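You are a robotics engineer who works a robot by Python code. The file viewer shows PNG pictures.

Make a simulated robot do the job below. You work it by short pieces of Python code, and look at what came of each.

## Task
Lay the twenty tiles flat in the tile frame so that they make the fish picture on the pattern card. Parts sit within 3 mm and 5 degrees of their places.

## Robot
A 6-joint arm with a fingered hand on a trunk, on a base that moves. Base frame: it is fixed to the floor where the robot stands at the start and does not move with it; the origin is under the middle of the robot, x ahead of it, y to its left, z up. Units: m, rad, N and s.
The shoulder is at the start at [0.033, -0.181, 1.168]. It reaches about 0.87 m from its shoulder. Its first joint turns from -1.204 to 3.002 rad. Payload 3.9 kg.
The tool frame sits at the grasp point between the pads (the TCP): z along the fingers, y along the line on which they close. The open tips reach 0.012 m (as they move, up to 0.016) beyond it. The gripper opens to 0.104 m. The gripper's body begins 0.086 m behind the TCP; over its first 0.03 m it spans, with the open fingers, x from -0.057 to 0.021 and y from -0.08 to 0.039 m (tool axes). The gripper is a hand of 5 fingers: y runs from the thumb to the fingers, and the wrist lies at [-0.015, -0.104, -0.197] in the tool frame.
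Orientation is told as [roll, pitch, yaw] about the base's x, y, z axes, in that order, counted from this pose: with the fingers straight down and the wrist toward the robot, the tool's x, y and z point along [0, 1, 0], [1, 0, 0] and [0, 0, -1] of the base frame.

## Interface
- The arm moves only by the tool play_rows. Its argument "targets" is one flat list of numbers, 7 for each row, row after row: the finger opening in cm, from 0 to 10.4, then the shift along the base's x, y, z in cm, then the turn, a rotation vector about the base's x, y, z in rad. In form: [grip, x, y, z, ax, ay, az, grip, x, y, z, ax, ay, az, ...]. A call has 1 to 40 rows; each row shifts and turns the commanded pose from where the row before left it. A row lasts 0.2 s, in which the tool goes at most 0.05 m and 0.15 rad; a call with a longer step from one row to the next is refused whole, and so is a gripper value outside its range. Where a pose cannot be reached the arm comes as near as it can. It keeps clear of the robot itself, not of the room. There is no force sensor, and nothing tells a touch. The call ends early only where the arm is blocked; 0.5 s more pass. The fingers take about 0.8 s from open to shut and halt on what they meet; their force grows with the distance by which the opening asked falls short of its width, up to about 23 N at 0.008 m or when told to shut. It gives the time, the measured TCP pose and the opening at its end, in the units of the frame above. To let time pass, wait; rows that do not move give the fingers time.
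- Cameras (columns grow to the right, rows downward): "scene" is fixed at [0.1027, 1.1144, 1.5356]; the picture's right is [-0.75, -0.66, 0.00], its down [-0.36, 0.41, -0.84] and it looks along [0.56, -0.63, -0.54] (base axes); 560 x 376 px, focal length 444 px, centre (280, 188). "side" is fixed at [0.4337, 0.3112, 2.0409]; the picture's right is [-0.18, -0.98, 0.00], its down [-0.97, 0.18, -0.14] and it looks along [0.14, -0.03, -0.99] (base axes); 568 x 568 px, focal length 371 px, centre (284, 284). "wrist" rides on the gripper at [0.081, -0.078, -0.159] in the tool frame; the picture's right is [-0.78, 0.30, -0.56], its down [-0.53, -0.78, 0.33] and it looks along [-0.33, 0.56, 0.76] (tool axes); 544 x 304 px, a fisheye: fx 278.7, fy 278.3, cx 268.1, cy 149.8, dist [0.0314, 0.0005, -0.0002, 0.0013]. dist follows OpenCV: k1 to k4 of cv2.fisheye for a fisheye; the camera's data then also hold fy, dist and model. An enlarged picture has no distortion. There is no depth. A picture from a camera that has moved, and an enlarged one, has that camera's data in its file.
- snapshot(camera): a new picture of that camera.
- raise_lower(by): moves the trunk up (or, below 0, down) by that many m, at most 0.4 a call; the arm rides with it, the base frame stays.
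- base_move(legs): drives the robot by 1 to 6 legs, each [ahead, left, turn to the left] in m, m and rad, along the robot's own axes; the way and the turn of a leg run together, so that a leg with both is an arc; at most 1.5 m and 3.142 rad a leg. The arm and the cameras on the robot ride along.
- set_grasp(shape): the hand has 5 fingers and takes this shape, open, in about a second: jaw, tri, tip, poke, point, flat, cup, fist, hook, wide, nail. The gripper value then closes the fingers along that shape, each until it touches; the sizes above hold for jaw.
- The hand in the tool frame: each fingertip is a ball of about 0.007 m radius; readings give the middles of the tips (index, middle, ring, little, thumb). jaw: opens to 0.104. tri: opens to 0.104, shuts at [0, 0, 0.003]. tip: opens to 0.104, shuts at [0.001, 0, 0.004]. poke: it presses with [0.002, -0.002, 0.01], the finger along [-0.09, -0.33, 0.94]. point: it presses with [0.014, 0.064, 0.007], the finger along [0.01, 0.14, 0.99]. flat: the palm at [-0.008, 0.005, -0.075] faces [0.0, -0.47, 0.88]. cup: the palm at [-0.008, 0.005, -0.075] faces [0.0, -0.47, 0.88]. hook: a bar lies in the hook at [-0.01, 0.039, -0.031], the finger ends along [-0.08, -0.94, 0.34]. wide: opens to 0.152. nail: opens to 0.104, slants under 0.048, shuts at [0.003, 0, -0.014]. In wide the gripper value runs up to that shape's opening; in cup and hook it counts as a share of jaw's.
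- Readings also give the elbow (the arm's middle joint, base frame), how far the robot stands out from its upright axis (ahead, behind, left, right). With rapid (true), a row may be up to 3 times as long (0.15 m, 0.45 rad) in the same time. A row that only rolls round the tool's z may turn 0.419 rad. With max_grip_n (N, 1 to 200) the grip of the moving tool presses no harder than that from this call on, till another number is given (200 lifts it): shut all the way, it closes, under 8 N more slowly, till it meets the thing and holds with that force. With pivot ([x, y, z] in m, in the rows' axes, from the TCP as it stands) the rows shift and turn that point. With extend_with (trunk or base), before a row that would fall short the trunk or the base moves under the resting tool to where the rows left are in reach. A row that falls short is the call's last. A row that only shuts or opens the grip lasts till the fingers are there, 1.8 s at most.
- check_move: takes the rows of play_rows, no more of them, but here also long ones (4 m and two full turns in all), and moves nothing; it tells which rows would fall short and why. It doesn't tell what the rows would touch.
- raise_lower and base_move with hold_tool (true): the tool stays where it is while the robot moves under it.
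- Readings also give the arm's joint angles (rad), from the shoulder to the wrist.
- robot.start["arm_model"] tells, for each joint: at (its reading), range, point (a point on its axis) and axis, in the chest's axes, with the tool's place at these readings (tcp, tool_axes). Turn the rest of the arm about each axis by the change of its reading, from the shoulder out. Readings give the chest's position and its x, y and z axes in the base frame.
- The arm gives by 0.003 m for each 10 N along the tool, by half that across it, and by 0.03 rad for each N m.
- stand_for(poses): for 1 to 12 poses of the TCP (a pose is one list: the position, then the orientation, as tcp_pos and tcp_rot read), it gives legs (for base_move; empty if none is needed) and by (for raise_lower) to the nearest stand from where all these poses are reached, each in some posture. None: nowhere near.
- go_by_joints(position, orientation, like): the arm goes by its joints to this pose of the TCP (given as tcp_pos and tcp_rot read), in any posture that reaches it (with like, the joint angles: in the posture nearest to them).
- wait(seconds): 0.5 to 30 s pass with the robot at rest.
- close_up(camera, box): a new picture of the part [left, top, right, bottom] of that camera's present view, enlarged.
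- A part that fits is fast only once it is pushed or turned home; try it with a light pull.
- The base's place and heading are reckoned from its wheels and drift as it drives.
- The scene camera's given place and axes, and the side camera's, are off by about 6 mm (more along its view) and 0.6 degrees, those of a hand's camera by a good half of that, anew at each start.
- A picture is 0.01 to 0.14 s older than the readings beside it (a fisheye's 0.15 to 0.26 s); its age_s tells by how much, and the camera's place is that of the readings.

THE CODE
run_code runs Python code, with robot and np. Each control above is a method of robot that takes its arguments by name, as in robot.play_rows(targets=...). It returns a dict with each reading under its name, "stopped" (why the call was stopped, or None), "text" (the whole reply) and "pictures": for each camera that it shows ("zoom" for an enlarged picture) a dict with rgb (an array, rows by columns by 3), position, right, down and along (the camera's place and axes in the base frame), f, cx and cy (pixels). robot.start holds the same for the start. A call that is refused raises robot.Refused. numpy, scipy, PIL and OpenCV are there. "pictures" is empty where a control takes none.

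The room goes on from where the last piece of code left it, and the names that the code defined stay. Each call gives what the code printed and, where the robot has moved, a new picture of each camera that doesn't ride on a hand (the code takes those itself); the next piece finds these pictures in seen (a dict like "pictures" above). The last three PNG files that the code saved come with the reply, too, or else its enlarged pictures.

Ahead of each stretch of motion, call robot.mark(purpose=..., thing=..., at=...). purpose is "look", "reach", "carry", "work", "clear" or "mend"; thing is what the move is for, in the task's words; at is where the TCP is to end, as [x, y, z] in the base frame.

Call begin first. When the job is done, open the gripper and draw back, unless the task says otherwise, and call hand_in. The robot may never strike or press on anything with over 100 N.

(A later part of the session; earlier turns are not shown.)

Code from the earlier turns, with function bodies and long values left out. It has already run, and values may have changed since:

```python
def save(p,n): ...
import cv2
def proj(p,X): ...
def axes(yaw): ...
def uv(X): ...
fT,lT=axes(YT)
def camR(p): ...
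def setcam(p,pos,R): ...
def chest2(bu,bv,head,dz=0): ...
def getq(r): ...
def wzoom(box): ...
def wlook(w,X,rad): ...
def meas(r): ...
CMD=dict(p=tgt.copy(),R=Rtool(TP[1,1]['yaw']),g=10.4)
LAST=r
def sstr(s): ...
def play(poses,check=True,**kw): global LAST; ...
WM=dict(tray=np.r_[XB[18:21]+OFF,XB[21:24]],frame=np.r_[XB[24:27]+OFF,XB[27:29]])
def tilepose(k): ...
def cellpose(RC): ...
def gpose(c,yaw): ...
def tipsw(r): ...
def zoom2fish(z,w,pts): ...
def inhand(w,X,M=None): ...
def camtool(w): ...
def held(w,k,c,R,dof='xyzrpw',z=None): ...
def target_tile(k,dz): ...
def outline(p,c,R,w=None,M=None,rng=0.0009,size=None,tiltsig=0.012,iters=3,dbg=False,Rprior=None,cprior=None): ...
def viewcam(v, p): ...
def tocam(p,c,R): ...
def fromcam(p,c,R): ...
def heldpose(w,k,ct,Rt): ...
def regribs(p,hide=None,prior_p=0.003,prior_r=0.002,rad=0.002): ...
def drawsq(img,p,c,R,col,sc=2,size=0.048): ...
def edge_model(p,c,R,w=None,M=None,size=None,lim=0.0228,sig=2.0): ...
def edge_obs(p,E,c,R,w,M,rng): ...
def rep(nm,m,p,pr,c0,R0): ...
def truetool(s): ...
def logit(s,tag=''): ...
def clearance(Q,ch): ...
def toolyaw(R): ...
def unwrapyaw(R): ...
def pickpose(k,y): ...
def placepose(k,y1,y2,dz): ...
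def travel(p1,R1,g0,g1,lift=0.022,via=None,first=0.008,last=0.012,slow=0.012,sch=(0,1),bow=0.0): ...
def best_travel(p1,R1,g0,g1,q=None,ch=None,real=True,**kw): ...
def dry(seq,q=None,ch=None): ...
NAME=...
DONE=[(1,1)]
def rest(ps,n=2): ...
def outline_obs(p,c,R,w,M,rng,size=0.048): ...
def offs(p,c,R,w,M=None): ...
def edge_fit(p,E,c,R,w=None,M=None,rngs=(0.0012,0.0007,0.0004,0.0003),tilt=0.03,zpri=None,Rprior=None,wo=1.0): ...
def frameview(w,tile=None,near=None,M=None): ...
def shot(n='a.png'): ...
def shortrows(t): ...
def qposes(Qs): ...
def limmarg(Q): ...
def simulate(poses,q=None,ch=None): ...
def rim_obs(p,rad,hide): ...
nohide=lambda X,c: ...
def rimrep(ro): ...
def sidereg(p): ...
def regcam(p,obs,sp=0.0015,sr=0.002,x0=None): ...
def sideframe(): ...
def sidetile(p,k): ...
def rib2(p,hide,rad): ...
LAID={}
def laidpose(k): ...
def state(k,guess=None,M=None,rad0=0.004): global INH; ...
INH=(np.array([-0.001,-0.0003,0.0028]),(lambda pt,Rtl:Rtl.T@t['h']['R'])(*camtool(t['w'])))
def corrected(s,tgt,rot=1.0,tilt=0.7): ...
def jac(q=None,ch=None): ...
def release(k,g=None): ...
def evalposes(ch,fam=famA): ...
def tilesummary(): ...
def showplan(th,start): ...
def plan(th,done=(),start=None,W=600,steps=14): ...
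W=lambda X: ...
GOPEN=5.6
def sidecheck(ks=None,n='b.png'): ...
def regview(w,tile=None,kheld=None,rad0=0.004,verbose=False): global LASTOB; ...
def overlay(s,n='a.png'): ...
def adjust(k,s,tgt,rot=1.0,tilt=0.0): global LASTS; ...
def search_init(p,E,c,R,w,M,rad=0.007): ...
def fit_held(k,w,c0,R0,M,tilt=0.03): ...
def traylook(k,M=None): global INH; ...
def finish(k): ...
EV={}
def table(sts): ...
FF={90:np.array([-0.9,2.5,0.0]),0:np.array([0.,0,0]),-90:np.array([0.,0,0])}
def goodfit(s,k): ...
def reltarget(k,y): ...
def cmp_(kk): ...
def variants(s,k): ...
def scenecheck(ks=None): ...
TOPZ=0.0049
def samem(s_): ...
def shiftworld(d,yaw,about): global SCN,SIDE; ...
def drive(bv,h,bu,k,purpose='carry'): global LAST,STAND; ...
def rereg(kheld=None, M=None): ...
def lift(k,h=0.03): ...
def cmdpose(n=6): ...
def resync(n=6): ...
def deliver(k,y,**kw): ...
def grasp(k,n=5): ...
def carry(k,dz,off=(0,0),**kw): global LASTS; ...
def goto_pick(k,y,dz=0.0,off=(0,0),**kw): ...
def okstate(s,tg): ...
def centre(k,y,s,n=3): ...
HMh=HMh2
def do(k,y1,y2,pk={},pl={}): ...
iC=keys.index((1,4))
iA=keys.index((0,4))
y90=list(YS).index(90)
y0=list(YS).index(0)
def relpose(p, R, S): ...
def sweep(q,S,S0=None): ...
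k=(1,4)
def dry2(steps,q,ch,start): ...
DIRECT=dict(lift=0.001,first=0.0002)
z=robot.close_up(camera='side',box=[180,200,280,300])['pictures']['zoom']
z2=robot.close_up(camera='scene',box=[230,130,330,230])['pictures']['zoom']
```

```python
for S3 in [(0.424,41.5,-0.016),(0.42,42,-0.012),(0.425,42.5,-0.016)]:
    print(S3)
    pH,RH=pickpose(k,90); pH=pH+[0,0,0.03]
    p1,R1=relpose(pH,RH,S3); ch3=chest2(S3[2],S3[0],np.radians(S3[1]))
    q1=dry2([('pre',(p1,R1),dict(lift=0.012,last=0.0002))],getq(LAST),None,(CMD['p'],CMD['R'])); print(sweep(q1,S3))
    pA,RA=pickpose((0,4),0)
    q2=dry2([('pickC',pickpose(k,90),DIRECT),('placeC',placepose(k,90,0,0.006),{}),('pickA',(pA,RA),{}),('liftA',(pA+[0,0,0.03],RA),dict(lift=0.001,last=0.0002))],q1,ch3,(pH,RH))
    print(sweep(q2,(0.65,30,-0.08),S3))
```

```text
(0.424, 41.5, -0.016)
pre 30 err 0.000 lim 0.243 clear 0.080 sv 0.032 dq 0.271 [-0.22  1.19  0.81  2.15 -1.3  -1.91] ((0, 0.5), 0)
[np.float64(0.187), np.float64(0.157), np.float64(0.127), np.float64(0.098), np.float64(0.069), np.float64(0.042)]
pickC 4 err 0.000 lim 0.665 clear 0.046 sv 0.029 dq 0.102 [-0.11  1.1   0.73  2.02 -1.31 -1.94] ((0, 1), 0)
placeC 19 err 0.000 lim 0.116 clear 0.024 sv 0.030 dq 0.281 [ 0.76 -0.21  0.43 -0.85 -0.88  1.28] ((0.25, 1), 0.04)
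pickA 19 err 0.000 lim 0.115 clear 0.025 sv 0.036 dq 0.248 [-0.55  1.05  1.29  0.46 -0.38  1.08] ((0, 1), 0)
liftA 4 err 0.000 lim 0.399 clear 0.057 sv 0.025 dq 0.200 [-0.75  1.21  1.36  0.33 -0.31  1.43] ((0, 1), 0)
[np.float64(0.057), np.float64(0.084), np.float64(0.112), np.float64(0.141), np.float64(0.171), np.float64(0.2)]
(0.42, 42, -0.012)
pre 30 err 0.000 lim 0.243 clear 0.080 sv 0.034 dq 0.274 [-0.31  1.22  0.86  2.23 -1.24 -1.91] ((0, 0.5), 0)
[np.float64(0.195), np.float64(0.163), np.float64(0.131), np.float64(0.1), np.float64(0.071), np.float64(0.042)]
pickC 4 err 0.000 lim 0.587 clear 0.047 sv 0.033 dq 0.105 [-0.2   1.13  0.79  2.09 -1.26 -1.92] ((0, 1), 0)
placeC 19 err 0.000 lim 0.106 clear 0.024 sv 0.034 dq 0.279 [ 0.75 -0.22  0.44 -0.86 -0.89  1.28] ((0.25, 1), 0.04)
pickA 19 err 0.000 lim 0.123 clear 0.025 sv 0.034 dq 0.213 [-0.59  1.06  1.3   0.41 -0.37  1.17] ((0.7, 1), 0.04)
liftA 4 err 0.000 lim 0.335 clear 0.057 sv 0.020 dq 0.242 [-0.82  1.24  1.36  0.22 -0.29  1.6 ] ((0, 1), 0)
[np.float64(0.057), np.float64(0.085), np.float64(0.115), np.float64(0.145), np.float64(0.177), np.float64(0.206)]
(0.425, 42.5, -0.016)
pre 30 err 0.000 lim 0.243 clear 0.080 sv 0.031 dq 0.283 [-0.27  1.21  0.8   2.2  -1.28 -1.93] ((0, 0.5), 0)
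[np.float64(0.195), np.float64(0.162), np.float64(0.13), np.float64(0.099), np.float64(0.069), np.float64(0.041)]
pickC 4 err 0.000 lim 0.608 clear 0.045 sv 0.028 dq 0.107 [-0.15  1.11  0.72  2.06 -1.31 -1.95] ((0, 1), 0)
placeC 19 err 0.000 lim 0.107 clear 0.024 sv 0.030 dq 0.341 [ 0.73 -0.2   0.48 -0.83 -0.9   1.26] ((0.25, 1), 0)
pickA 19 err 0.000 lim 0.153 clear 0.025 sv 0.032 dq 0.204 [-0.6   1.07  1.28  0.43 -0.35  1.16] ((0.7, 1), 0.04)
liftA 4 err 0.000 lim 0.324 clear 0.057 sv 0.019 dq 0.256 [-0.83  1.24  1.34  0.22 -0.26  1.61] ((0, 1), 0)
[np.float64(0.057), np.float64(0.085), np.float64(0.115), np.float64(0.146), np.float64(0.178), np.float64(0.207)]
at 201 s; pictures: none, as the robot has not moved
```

```python
S3=(0.422,41.7,-0.014); k=(1,4)
resync(4)
pH,RH=pickpose(k,90); pH=pH+[0,0,0.03]
p1,R1=relpose(pH,RH,S3)
ps,s_,o=best_travel(p1,R1,CMD['g'],GOPEN,lift=0.012,last=0.0002); print(len(ps),sstr(s_),o, 'min z after start',min(p[2] for p,_,_ in ps[3:]))
robot.mark(purpose='reach',thing=NAME[k],at=[float(v) for v in pH-[0,0,0.03]])
r=play(ps)
sidecheck([kk for kk in DONE if kk not in LAID]); scenecheck(DONE[-1:])
r=drive(S3[0],S3[1],S3[2],k,purpose='reach')
rereg()
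CMD['R']=meas(LAST)[1]; resync(8)
print(np.round(uv(CMD['p']),4), np.round(uv(pickpose(k,90)[0]),4))
```

```text
30 err 0.000 lim 0.243 clear 0.080 sv 0.033 dq 0.272 ((0, 0.5), 0) min z after start 0.8574391673542157
t 208.4 err mm [ 1.  -0.3  0.4] mrad [ 5. -3.  1.] grip 0.057 stopped None
side (2, 2) (1, 3) [ 0.48 -0.16] -0.31 (1033, 368) med 0.090 
scene (2, 2) (1, 3) height mm 0.13 across -0.03 1033 / 1033 med 0.08
base [-0.0166  0.4263] 42.0 t 210.8 stopped None tcp err [ 1.9 -3.7  1. ] [ 3. -3. -2.] grip 0.057
   (1, 4) [2.4 0.9 1. ] -0.0
   (2, 3) [2.3 0.8 0.5] -0.03
   (2, 4) [2.4 0.4 1.5] 0.24
   (3, 4) [2.2 1.  0.2] -0.14
shift [2.3 0.8 0. ] yaw 0.01 dz 0.8
resync [ 1.1 -4.4 -0. ]
[0.5495 0.0905 0.8574] [0.5497 0.0885 0.8274]
at 211 s; pictures: scene, side, b.png, a.png
```

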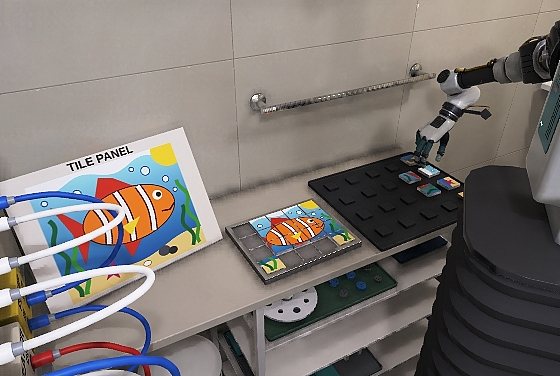

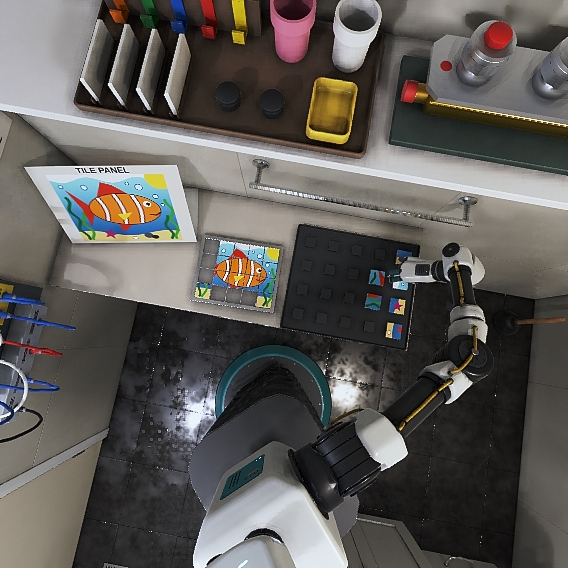

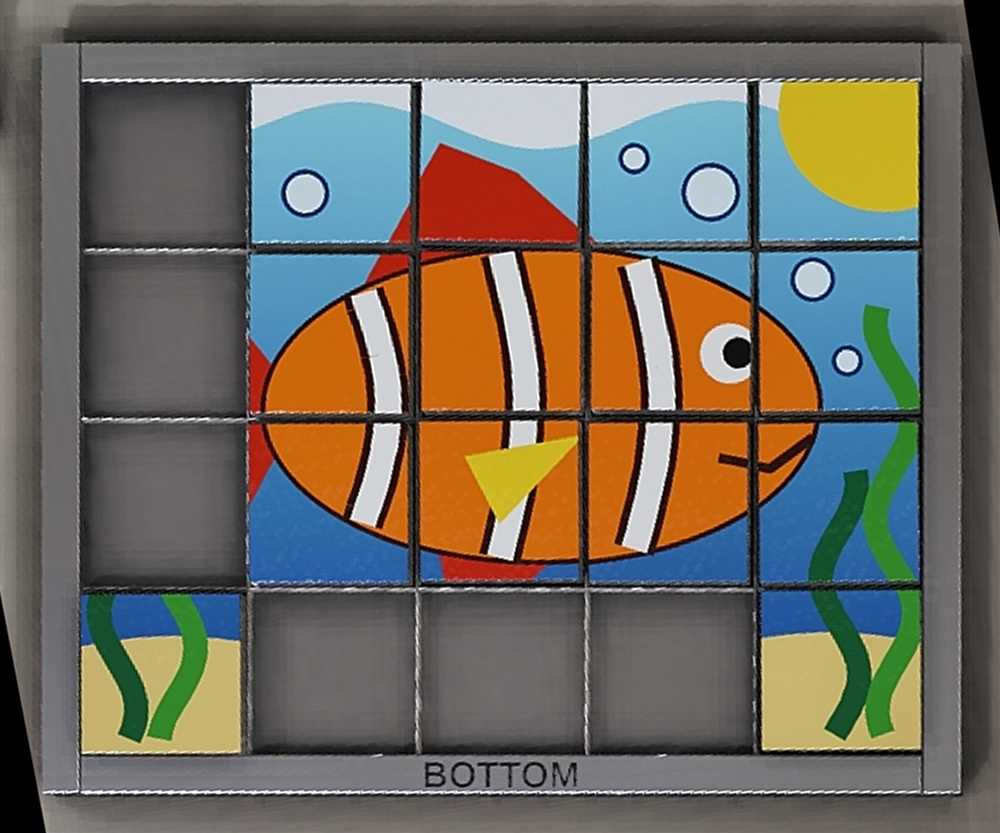

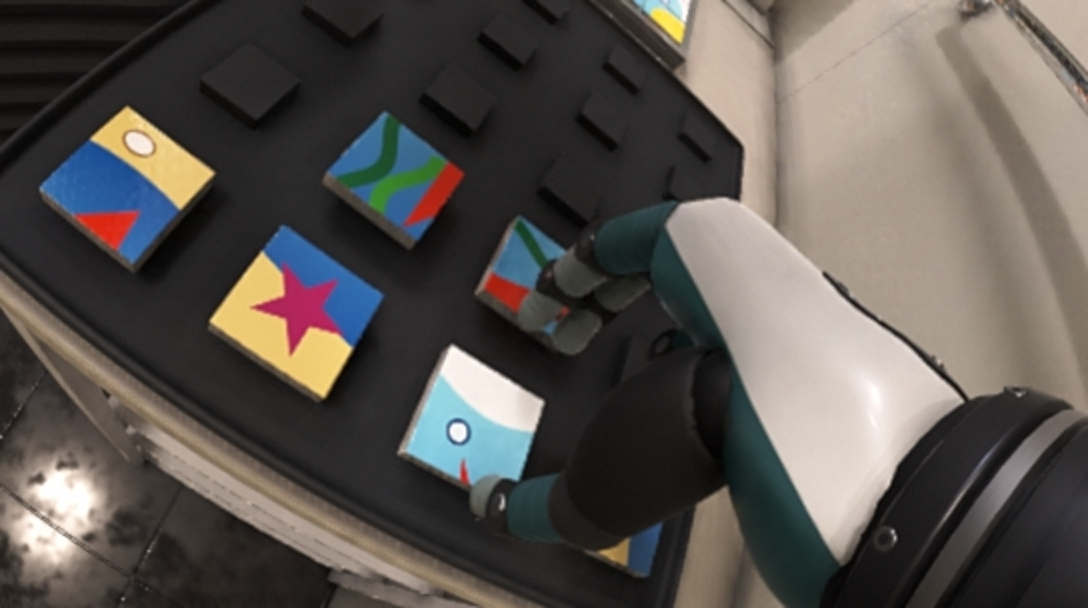

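```python
pA,RA=pickpose((0,4),0)
q2=dry2([('pickC',pickpose(k,90),DIRECT),('placeC',placepose(k,90,0,0.010),{}),('pickA',(pA,RA),{})],getq(LAST),None,(CMD['p'],CMD['R']))
t=goto_pick(k,90,**DIRECT)
e=INH[0]*1000
assert abs(e[0])<4.5 and abs(e[1])<4.5 and 0.5<e[2]<7.5 and abs(t['dy'])<2 and t['h']['med']<0.08,'off at the pick'
print(e)
```

```text
pickC 4 err 0.000 lim 0.629 clear 0.043 sv 0.024 dq 0.109 [-0.06  1.09  0.66  1.98 -1.35 -1.96] ((0, 0.3), 0)
placeC 19 err 0.000 lim 0.110 clear 0.023 sv 0.026 dq 0.326 [ 0.76 -0.2   0.44 -0.84 -0.89  1.26] ((0.25, 1), 0)
pickA 19 err 0.000 lim 0.144 clear 0.023 sv 0.034 dq 0.244 [-0.54  1.05  1.27  0.49 -0.38  1.05] ((0, 0.75), 0)
4 err 0.000 lim 0.629 clear 0.043 sv 0.024 dq 0.109 ((0, 0.3), 0)
t 211.9 err mm [ 0.1  0.2 -1. ] mrad [6. 3. 5.] grip 0.057 stopped None
[[0.0085, 0.0344, 0.0045], [-0.0078, 0.0351, 0.0039], [-0.0001, -0.0356, 0.0032]]
tile in tool mm [-0.  -0.7  4.6] yaw -0.42 vs model [ 0.6 -1.1 -2.8] n (421, 307) 421 med 0.036 read-cmd [ 0.9 -0.9 -1.7]
[-0.0498 -0.7159  4.6159]
at 212 s; pictures: scene, side, c.png
```

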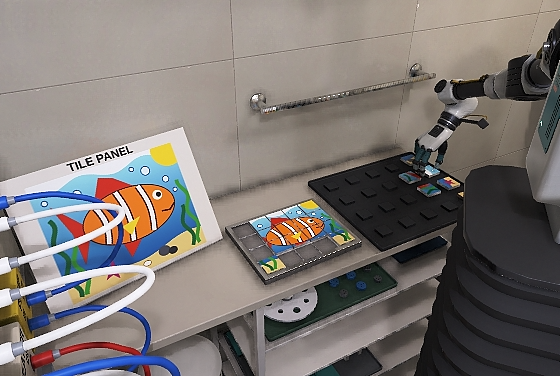

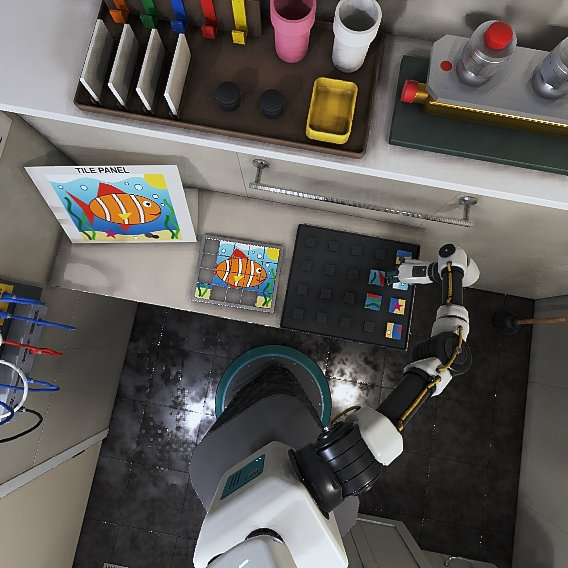

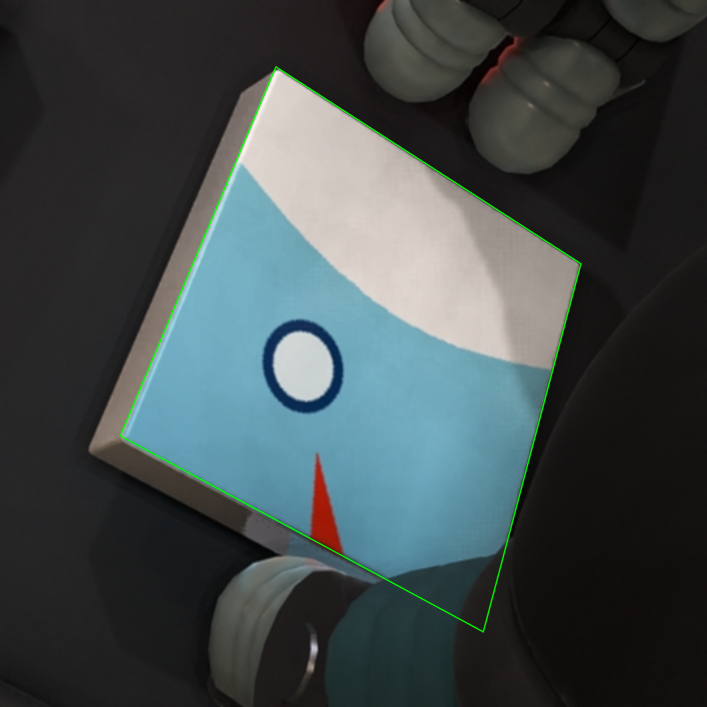

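```python
def grasp(k,n=5,want=3.3):
    dz=INH[0][2]*1000-want
    ps=[(CMD['p'],CMD['R'],0.0)]
    if dz>0.7:
        p=CMD['p']-[0,0,min(dz,3.0)/1000]; ps=[(p,CMD['R'],CMD['g']),(p,CMD['R'],0.0)]
    r=play(ps,check=False,max_grip_n=n); print(np.array(r['fingertips'])[[0,1,4]].tolist())
    return traylook(k,HMh)
t=grasp(k); assert -0.5<INH[0][2]*1000<4.6 and 0.041<LAST['grip_width']<0.047,'odd hold'
FF[0]=np.array([0.0,-0.5,0.0])
s=deliver(k,0)
```

```text
t 213.7 err mm [-0.1 -1.1  0.5] mrad [5. 5. 5.] grip 0.0437 stopped None
[[0.0085, 0.027, 0.0042], [-0.0089, 0.0283, 0.004], [0.0006, -0.0314, 0.0028]]
tile in tool mm [ 0.6 -0.9  0.7] yaw -0.28 vs model [-0.5 -3.   0.5] n (421, 203) 421 med 0.042 read-cmd [ 0.4 -2.6 -1. ]
19 err 0.000 lim 0.102 clear 0.025 sv 0.028 dq 0.324 ((0.25, 1), 0)
t 218.8 err mm [-1.4 -0.3  0.3] mrad [ 3. -1. -3.] grip 0.0424 stopped None
[[0.0085, 0.027, 0.0042], [-0.0094, 0.0274, 0.0038], [0.0006, -0.0314, 0.0028]]
TILE-CELL mm [-1.54 -0.32 10.24] deg [-1.15 -0.73  0.74] | n (417, 191) med 0.034 inhand [-0.3 -0.8  2.5] 
    {'ribs': 0, 'rims': 8, 'tiles': (2, 79), 'med': 0.101} sig [0.23 0.23 0.33] dx [ 0.7  3.1 -0.1 -0.4 -0.6 -0.7]
   true-cmd [-1.46  1.35 -0.8 ] [ 2.1 -2.2 -0.5]
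target [-0.25   -0.25    8.0372]
t 219.7 err mm [-0.2  0.7  1.4] mrad [ 4. -2.  1.] grip 0.0432 stopped None
[[0.0085, 0.027, 0.0042], [-0.0094, 0.0274, 0.0038], [0.0006, -0.0314, 0.0028]]
TILE-CELL mm [ 0.15 -2.25  9.22] deg [ 0.12 -0.76 -1.22] | n (417, 220) med 0.037 inhand [ 0.1 -0.7  2.1] 
    {'ribs': 0, 'rims': 8, 'tiles': (2, 8), 'med': 0.024} sig [0.27 0.25 0.49] dx [-1.4  0.9 -0.4  0.4  0.5 -0.3]
   true-cmd [-1.07 -1.06  0.04] [ 3.7 -0.9  1.4]
t 220.5 err mm [-1.   0.5 -0.2] mrad [ 3.  2. -2.] grip 0.0432 stopped None
[[0.0085, 0.027, 0.0042], [-0.0094, 0.0274, 0.0038], [0.0006, -0.0314, 0.0028]]
TILE-CELL mm [-0.67  1.08  6.92] deg [ 0.23 -0.56  0.77] | n (418, 193) med 0.037 inhand [-0.4 -0.8  2.2] 
    {'ribs': 0, 'rims': 8, 'tiles': (2, 77), 'med': 0.089} sig [0.24 0.23 0.33] dx [ 0.5  1.2 -1.  -0.2 -0.5 -0.4]
   true-cmd [-1.43  0.75 -1.02] [ 3.5  1.  -2.6]
t 221.1 err mm [ 0.6  0.2 -1.2] mrad [ 6. -1.  0.] grip 0.0432 stopped None
[[0.0085, 0.027, 0.0042], [-0.0094, 0.0274, 0.0038], [0.0006, -0.0314, 0.0028]]
TILE-CELL mm [3.55 2.01 7.68] deg [-0.   -0.39  0.33] | n (418, 245) med 0.044 inhand [-0.5 -0.6  2.6] 
    {'ribs': 0, 'rims': 13, 'tiles': (2, 110), 'med': 0.046} sig [0.08 0.21 0.32] dx [ 1.2  1.8 -0.2 -0.5 -0.9  0.4]
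   true-cmd [ 2.18  3.15 -1.01] [1.3 1.3 4. ]
NOT CENTRED
at 221 s; pictures: scene, side, c.png, a.png
```

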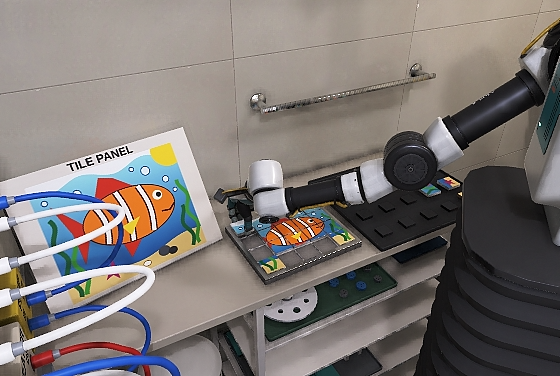

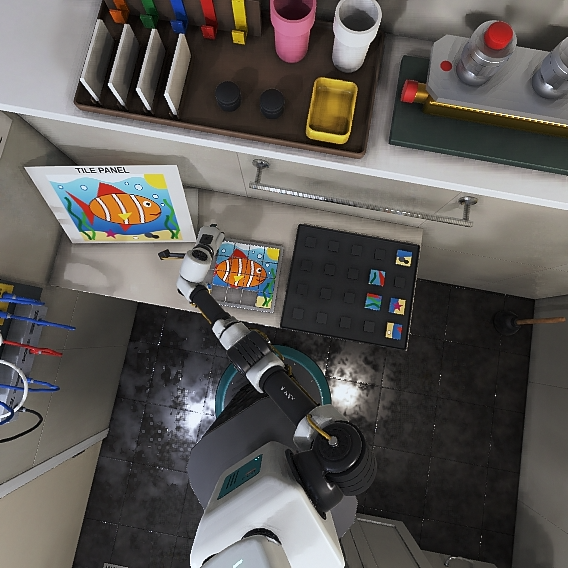

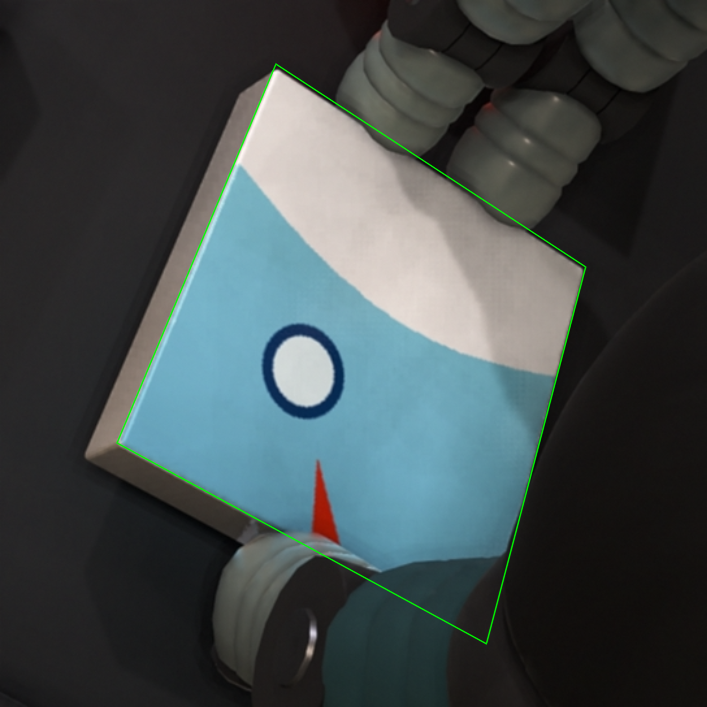

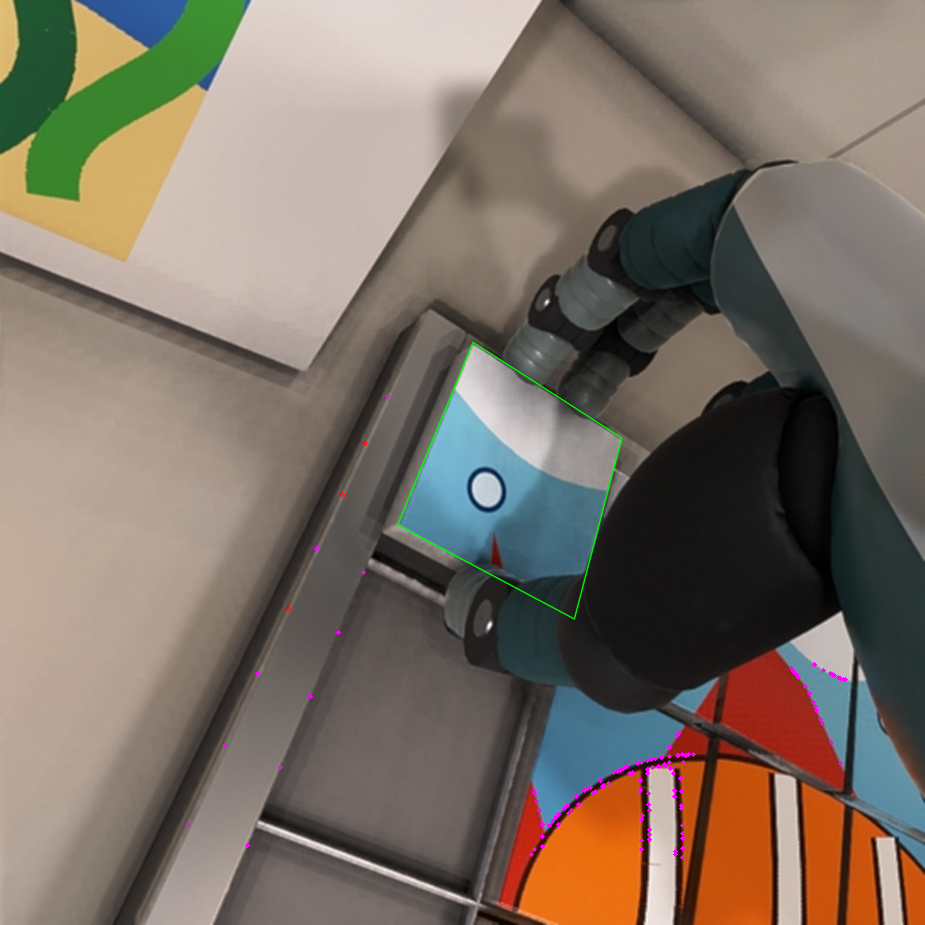

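```python
variants(s,k)
for i in range(2): s2=state(k,rad0=0.007)
variants(s2,k)
overlay(s2)
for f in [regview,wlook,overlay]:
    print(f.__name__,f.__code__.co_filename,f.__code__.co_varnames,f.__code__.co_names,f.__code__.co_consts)
import linecache; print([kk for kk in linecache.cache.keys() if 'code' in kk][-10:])
```

```text
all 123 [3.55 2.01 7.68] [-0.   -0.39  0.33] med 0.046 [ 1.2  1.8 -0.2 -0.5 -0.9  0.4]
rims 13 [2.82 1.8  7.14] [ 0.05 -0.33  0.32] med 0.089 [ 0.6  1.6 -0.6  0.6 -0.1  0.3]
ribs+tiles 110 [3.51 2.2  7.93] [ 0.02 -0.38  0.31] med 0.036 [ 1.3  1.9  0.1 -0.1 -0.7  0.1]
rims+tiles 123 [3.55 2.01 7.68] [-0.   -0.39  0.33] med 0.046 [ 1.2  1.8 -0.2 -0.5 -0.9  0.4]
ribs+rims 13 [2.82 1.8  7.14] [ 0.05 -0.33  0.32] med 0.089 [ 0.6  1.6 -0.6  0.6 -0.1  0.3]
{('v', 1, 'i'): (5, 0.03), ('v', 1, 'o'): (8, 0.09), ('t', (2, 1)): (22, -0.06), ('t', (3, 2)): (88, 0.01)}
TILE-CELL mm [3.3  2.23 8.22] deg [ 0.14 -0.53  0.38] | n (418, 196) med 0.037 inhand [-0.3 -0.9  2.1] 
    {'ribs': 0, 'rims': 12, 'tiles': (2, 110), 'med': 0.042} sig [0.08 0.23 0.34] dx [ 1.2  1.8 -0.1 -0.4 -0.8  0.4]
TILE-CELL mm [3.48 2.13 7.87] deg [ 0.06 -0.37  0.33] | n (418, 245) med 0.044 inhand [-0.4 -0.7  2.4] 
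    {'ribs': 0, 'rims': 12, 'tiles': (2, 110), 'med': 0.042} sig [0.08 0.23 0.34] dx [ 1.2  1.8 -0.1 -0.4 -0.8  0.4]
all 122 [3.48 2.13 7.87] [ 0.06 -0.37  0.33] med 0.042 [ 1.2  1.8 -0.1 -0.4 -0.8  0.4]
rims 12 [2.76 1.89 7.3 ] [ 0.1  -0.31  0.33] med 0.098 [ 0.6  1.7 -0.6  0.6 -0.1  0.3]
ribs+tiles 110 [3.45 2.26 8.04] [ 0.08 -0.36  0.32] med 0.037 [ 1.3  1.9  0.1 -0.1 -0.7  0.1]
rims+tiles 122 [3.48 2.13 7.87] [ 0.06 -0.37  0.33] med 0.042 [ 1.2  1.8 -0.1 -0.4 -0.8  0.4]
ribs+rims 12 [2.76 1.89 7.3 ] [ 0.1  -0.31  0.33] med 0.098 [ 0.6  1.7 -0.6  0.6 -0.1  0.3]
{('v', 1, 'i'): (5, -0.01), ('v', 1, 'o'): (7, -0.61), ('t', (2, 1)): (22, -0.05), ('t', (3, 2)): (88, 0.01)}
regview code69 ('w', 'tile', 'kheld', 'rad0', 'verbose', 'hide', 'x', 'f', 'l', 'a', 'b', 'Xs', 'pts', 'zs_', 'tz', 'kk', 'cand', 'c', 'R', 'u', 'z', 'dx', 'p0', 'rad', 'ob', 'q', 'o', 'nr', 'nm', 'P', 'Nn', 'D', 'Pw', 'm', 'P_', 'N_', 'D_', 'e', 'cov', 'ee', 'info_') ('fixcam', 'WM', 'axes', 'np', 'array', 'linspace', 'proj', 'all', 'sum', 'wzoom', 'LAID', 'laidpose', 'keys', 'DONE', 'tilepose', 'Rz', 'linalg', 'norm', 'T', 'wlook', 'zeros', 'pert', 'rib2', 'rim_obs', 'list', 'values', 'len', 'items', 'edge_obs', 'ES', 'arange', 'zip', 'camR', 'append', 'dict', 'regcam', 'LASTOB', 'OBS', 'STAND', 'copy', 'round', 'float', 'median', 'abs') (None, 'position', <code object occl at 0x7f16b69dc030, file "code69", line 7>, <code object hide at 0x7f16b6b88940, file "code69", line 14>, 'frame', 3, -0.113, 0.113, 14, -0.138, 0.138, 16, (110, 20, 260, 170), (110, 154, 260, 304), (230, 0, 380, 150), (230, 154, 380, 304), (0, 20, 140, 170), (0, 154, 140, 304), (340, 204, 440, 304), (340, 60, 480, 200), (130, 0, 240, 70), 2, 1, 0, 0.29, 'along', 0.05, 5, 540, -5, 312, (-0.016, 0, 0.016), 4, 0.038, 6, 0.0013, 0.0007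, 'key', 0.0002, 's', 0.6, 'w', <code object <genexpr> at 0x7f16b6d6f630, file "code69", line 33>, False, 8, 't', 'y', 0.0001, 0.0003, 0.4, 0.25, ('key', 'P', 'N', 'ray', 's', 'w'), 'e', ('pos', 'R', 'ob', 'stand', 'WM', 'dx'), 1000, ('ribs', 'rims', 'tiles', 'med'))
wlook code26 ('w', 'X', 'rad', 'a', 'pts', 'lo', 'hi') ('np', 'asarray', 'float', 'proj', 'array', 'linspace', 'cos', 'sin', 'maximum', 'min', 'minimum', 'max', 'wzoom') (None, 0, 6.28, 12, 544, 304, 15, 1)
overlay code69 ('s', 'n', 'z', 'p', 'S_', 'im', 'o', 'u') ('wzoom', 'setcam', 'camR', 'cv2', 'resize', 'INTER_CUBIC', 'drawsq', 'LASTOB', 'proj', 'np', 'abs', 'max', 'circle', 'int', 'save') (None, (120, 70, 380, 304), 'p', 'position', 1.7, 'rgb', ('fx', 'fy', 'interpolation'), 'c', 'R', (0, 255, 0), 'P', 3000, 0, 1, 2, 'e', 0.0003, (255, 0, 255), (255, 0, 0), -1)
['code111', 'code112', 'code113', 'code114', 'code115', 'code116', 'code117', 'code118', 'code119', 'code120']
at 221 s; pictures: a.png
```

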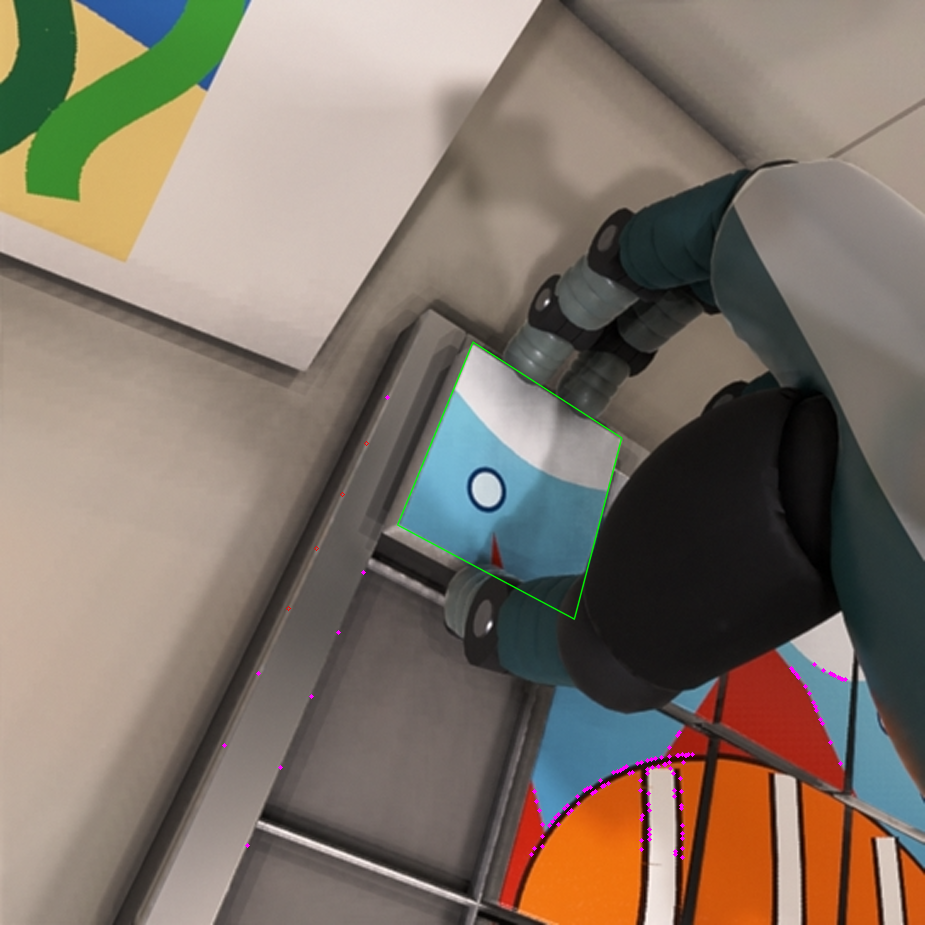

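```python
def recentre(s):
    # move the world model so that the camera's reading needs no correction here
    d=-s['dx'][:3]*[1,1,0]; shiftworld(d,0.0,WM['frame'][:3].copy()); return d
def ribdraw(s,name='b.png'):
    z=wzoom([120,70,380,304]); 
    p=setcam(z,s['p']['position'],camR(s['p'])); im=cv2.resize(z['rgb'],None,fx=1.7,fy=1.7,interpolation=cv2.INTER_CUBIC)
    f,l=axes(WM['frame'][3]); c0=cellpose((0,0))[0]
    for i in range(-0,4):
        X=np.array([c0-f*(i+0.5)*0.051-l*t+[0,0,TOPZ-0.008+0.0034] for t in np.arange(-0.022,0.08,0.008)])
        for u in proj(p,X): cv2.circle(im,(int(u[0]*1.7),int(u[1]*1.7)),2,(255,0,0),-1)
    for j in range(0,2):
        X=np.array([c0-l*(j+0.5)*0.051-f*t+[0,0,TOPZ-0.008+0.0034] for t in np.arange(-0.022,0.12,0.008)])
        for u in proj(p,X): cv2.circle(im,(int(u[0]*1.7),int(u[1]*1.7)),2,(255,0,0),-1)
    save(im,name)
print(recentre(s2)); s2=state(k)
tg=np.array([-0.25,-0.25,7.6])
assert abs(s2['d'][0]-3.4)<0.6 and abs(s2['d'][1]-2.1)<0.6
s=adjust(k,s2,tg)
try: ribdraw(s)
except Exception as e: print(e)
```

```text
[-0.0012 -0.0018  0.    ]
TILE-CELL mm [3.46 2.15 7.89] deg [ 0.02 -0.33  0.31] | n (418, 241) med 0.044 inhand [-0.4 -0.7  2.3] 
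    {'ribs': 0, 'rims': 12, 'tiles': (2, 113), 'med': 0.042} sig [0.09 0.23 0.34] dx [ 0.1  0.  -0.2 -0.5 -0.5  0.3]
t 221.8 err mm [-0.7  0.2 -0.6] mrad [ 6. -1.  0.] grip 0.0432 stopped None
[[0.0085, 0.027, 0.0042], [-0.0094, 0.0274, 0.0038], [0.0006, -0.0314, 0.0028]]
TILE-CELL mm [-0.62 -0.72  8.33] deg [ 0.13 -0.37  0.29] | n (418, 235) med 0.040 inhand [-0.4 -0.8  2.3] 
    {'ribs': 0, 'rims': 12, 'tiles': (2, 123), 'med': 0.058} sig [0.09 0.27 0.38] dx [ 2.   1.   0.9 -1.1 -0.5  0.2]
   true-cmd [ 1.3   0.61 -0.32] [3.1 1.9 3.2]
at 222 s; pictures: scene, side, a.png, b.png
```

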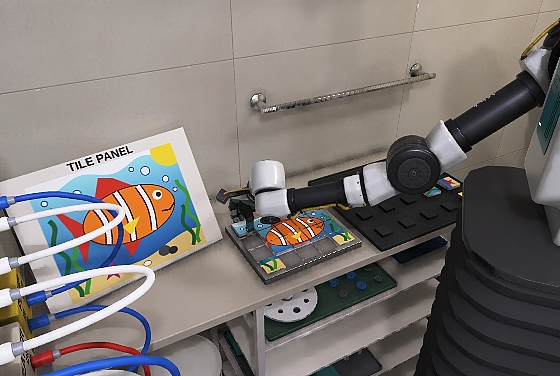

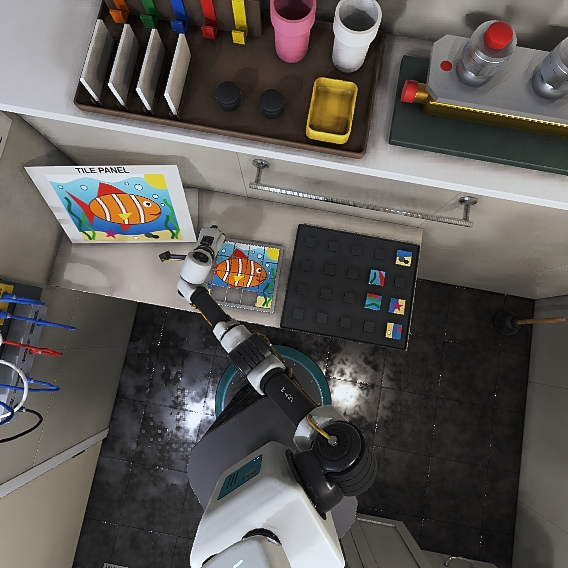

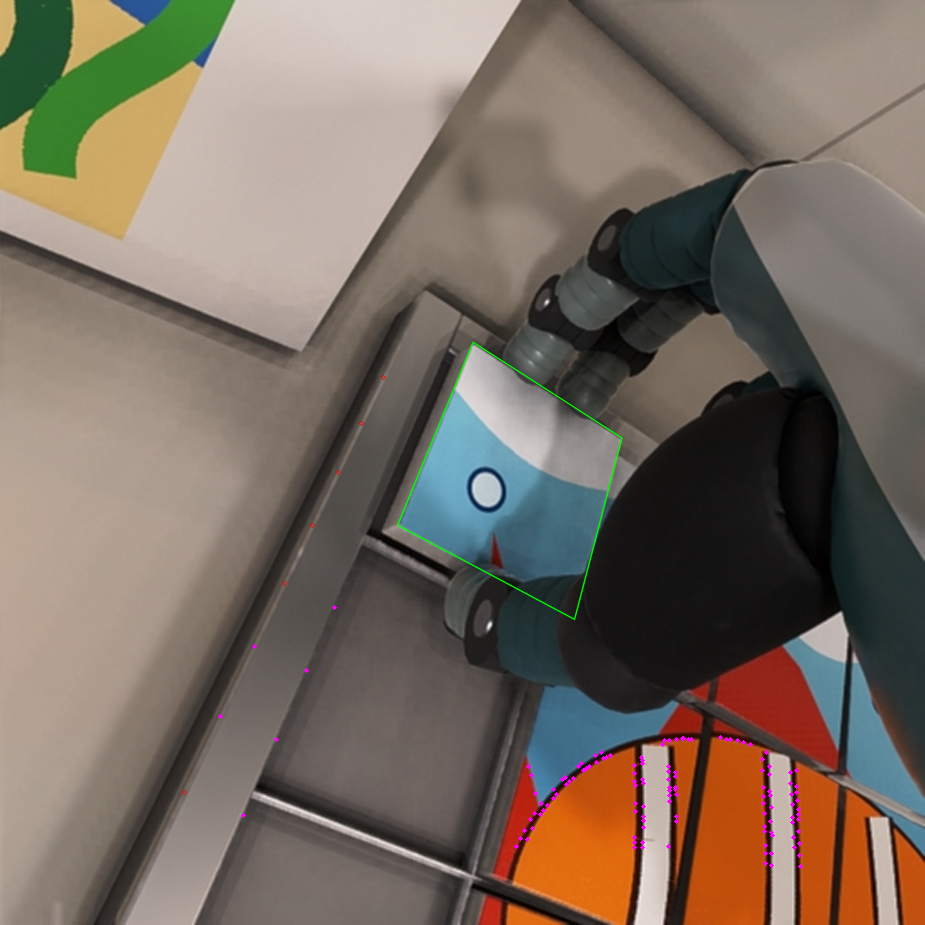

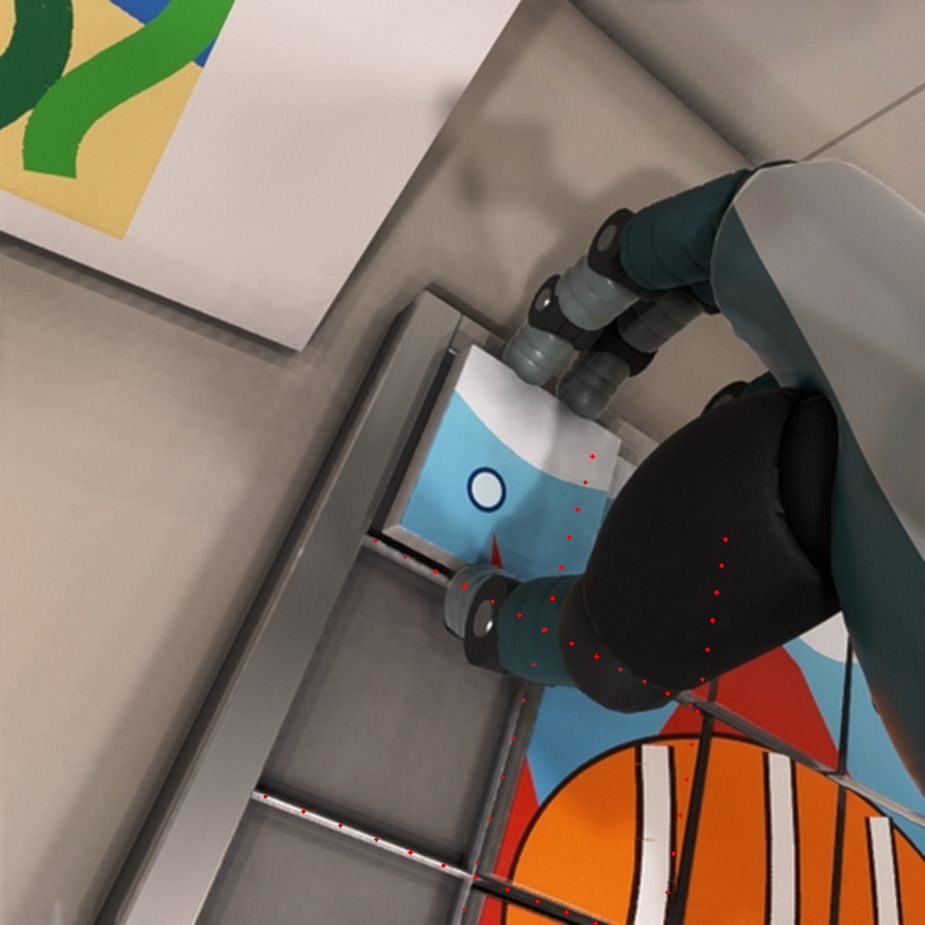

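```python
d=recentre(s); s2=state(k); variants(s2,k); s3=state(k); print(d)
```

```text
TILE-CELL mm [-0.6  -0.7   8.29] deg [ 0.14 -0.43  0.32] | n (417, 193) med 0.037 inhand [-0.4 -0.8  2.2] 
    {'ribs': 0, 'rims': 13, 'tiles': (2, 135), 'med': 0.054} sig [0.08 0.26 0.37] dx [ 0.2  0.1  0.7 -1.6  0.1 -0. ]
all 148 [-0.6  -0.7   8.29] [ 0.14 -0.43  0.32] med 0.054 [ 0.2  0.1  0.7 -1.6  0.1 -0. ]
rims 13 [-0.79 -1.09  7.48] [ 0.22 -0.4   0.33] med 0.084 [-0.2 -0.5  0.1 -0.1  0.1  0.2]
ribs+tiles 135 [-0.68 -0.43  8.64] [ 0.19 -0.42  0.31] med 0.041 [ 0.2  0.2  1.2 -0.8  0.  -0.2]
rims+tiles 148 [-0.6  -0.7   8.29] [ 0.14 -0.43  0.32] med 0.054 [ 0.2  0.1  0.7 -1.6  0.1 -0. ]
ribs+rims 13 [-0.79 -1.09  7.48] [ 0.22 -0.4   0.33] med 0.084 [-0.2 -0.5  0.1 -0.1  0.1  0.2]
{('v', 1, 'i'): (5, -0.14), ('v', 1, 'o'): (8, -0.1), ('t', (1, 2)): (50, 0.04), ('t', (3, 2)): (85, 0.02)}
TILE-CELL mm [-0.5  -0.75  8.11] deg [ 0.15 -0.47  0.33] | n (417, 205) med 0.038 inhand [-0.4 -0.7  2.4] 
    {'ribs': 0, 'rims': 13, 'tiles': (2, 135), 'med': 0.055} sig [0.08 0.26 0.37] dx [ 0.2  0.1  0.7 -1.6  0.1 -0. ]
[-0.002 -0.001 -0.   ]
at 222 s; pictures: 1441_zoom.png, 1442_zoom.png, 1443_zoom.png
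```

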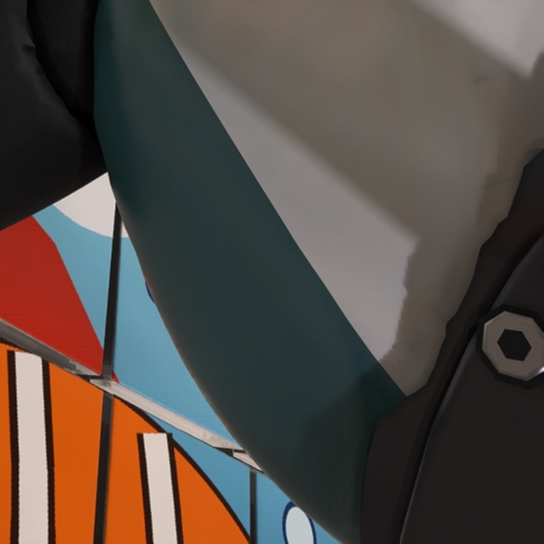

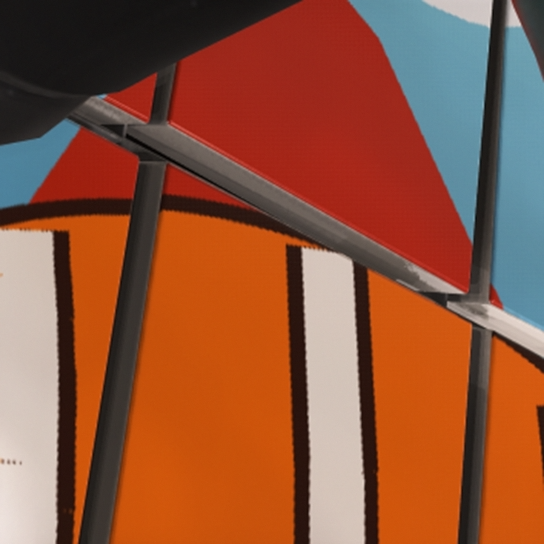

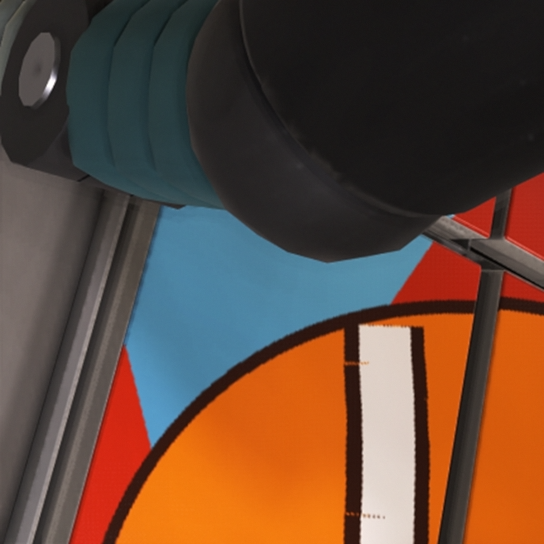

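```python
p=CMD['p']+fT*0.0002+lT*0.00045-[0,0,0.0008]
r=play([(p,CMD['R'],0)])
LASTS=s3; LASTS['d']=LASTS['d']+[0.2,0.45,-0.8]
s=finish(k)
```

```text
t 222.3 err mm [-0.2  0.8  0.3] mrad [5. 1. 2.] grip 0.0432 stopped None
t 223.7 err mm [-0.1  0.6  0.5] mrad [5. 1. 0.] grip 0.0561 stopped None
[[0.0095, 0.0347, 0.0035], [-0.0096, 0.0352, 0.0041], [-0.0004, -0.0374, 0.003]]
TILE-CELL mm [ 0.4  -0.17 -0.46] deg [-0.28  0.44 -0.04] | n (421, 335) med 0.048 inhand [-1.  -0.5 10.4] 
    {'ribs': 0, 'rims': 12, 'tiles': (2, 146), 'med': 0.049} sig [0.08 0.3  0.4 ] dx [-0.5 -0.6  0.5 -0.4  0.2 -0.1]
   true-cmd [ 0.12 -0.35 -0.25] [3.  1.6 3.4]
FLAT
at 224 s; pictures: scene, side, a.png
```

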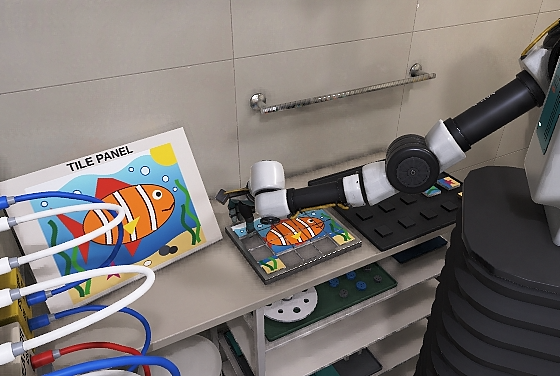

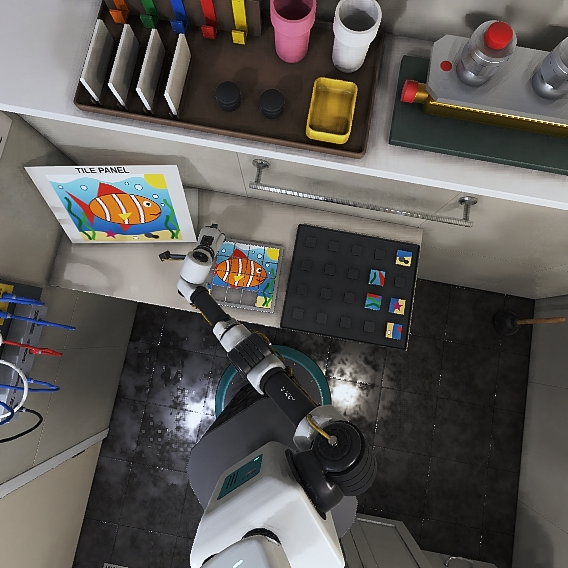

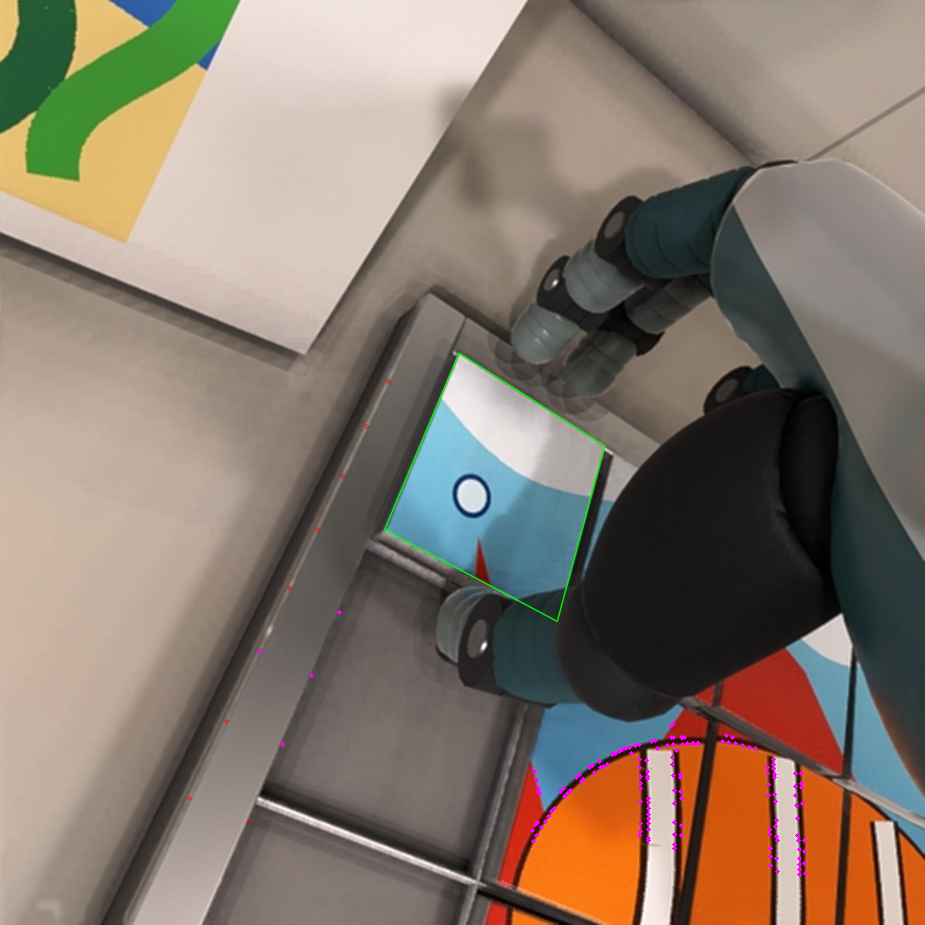

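```python
shiftworld(np.array([0.0026,0.0020,0]),0.0,WM['frame'][:3].copy())
k=(0,4)
t=goto_pick(k,0)
sidecheck([kk for kk in DONE if kk not in LAID]); scenecheck(DONE[-1:])
e=INH[0]*1000
assert abs(e[0])<4.5 and abs(e[1])<4.5 and 0.5<e[2]<7.5 and abs(t['dy'])<2 and t['h']['med']<0.08,'off at the pick'
t=grasp(k,want=2.8)
```

```text
19 err 0.000 lim 0.127 clear 0.026 sv 0.035 dq 0.230 ((0, 1), 0)
t 228.4 err mm [-0.3  1.3  1.5] mrad [-0. -1.  3.] grip 0.0561 stopped None
[[0.0095, 0.0347, 0.0035], [-0.0096, 0.0352, 0.0041], [-0.0006, -0.0356, 0.0027]]
tile in tool mm [ 0.7 -1.4  2.1] yaw -0.13 vs model [-0.3  0.5  0.6] n (464, 308) 464 med 0.044 read-cmd [ 0.7 -0.5 -0.9]
side (1, 4) (0, 0) [ 0.19 -0.18] 0.13 (421, 380) med 0.095 
scene (1, 4) (0, 0) height mm 0.03 across -0.08 421 / 421 med 0.09
t 229.8 err mm [-0.3  1.3  1.5] mrad [-0. -1.  3.] grip 0.0434 stopped None
[[0.0094, 0.028, 0.0038], [-0.0095, 0.0283, 0.0044], [-0.0005, -0.0307, 0.0032]]
tile in tool mm [-1.7  0.4  3.7] yaw -0.67 vs model [ 1.6 -1.9 -1. ] n (464, 259) 464 med 0.039 read-cmd [ 0.7 -0.5 -0.9]
at 230 s; pictures: scene, side, b.png, c.png
```

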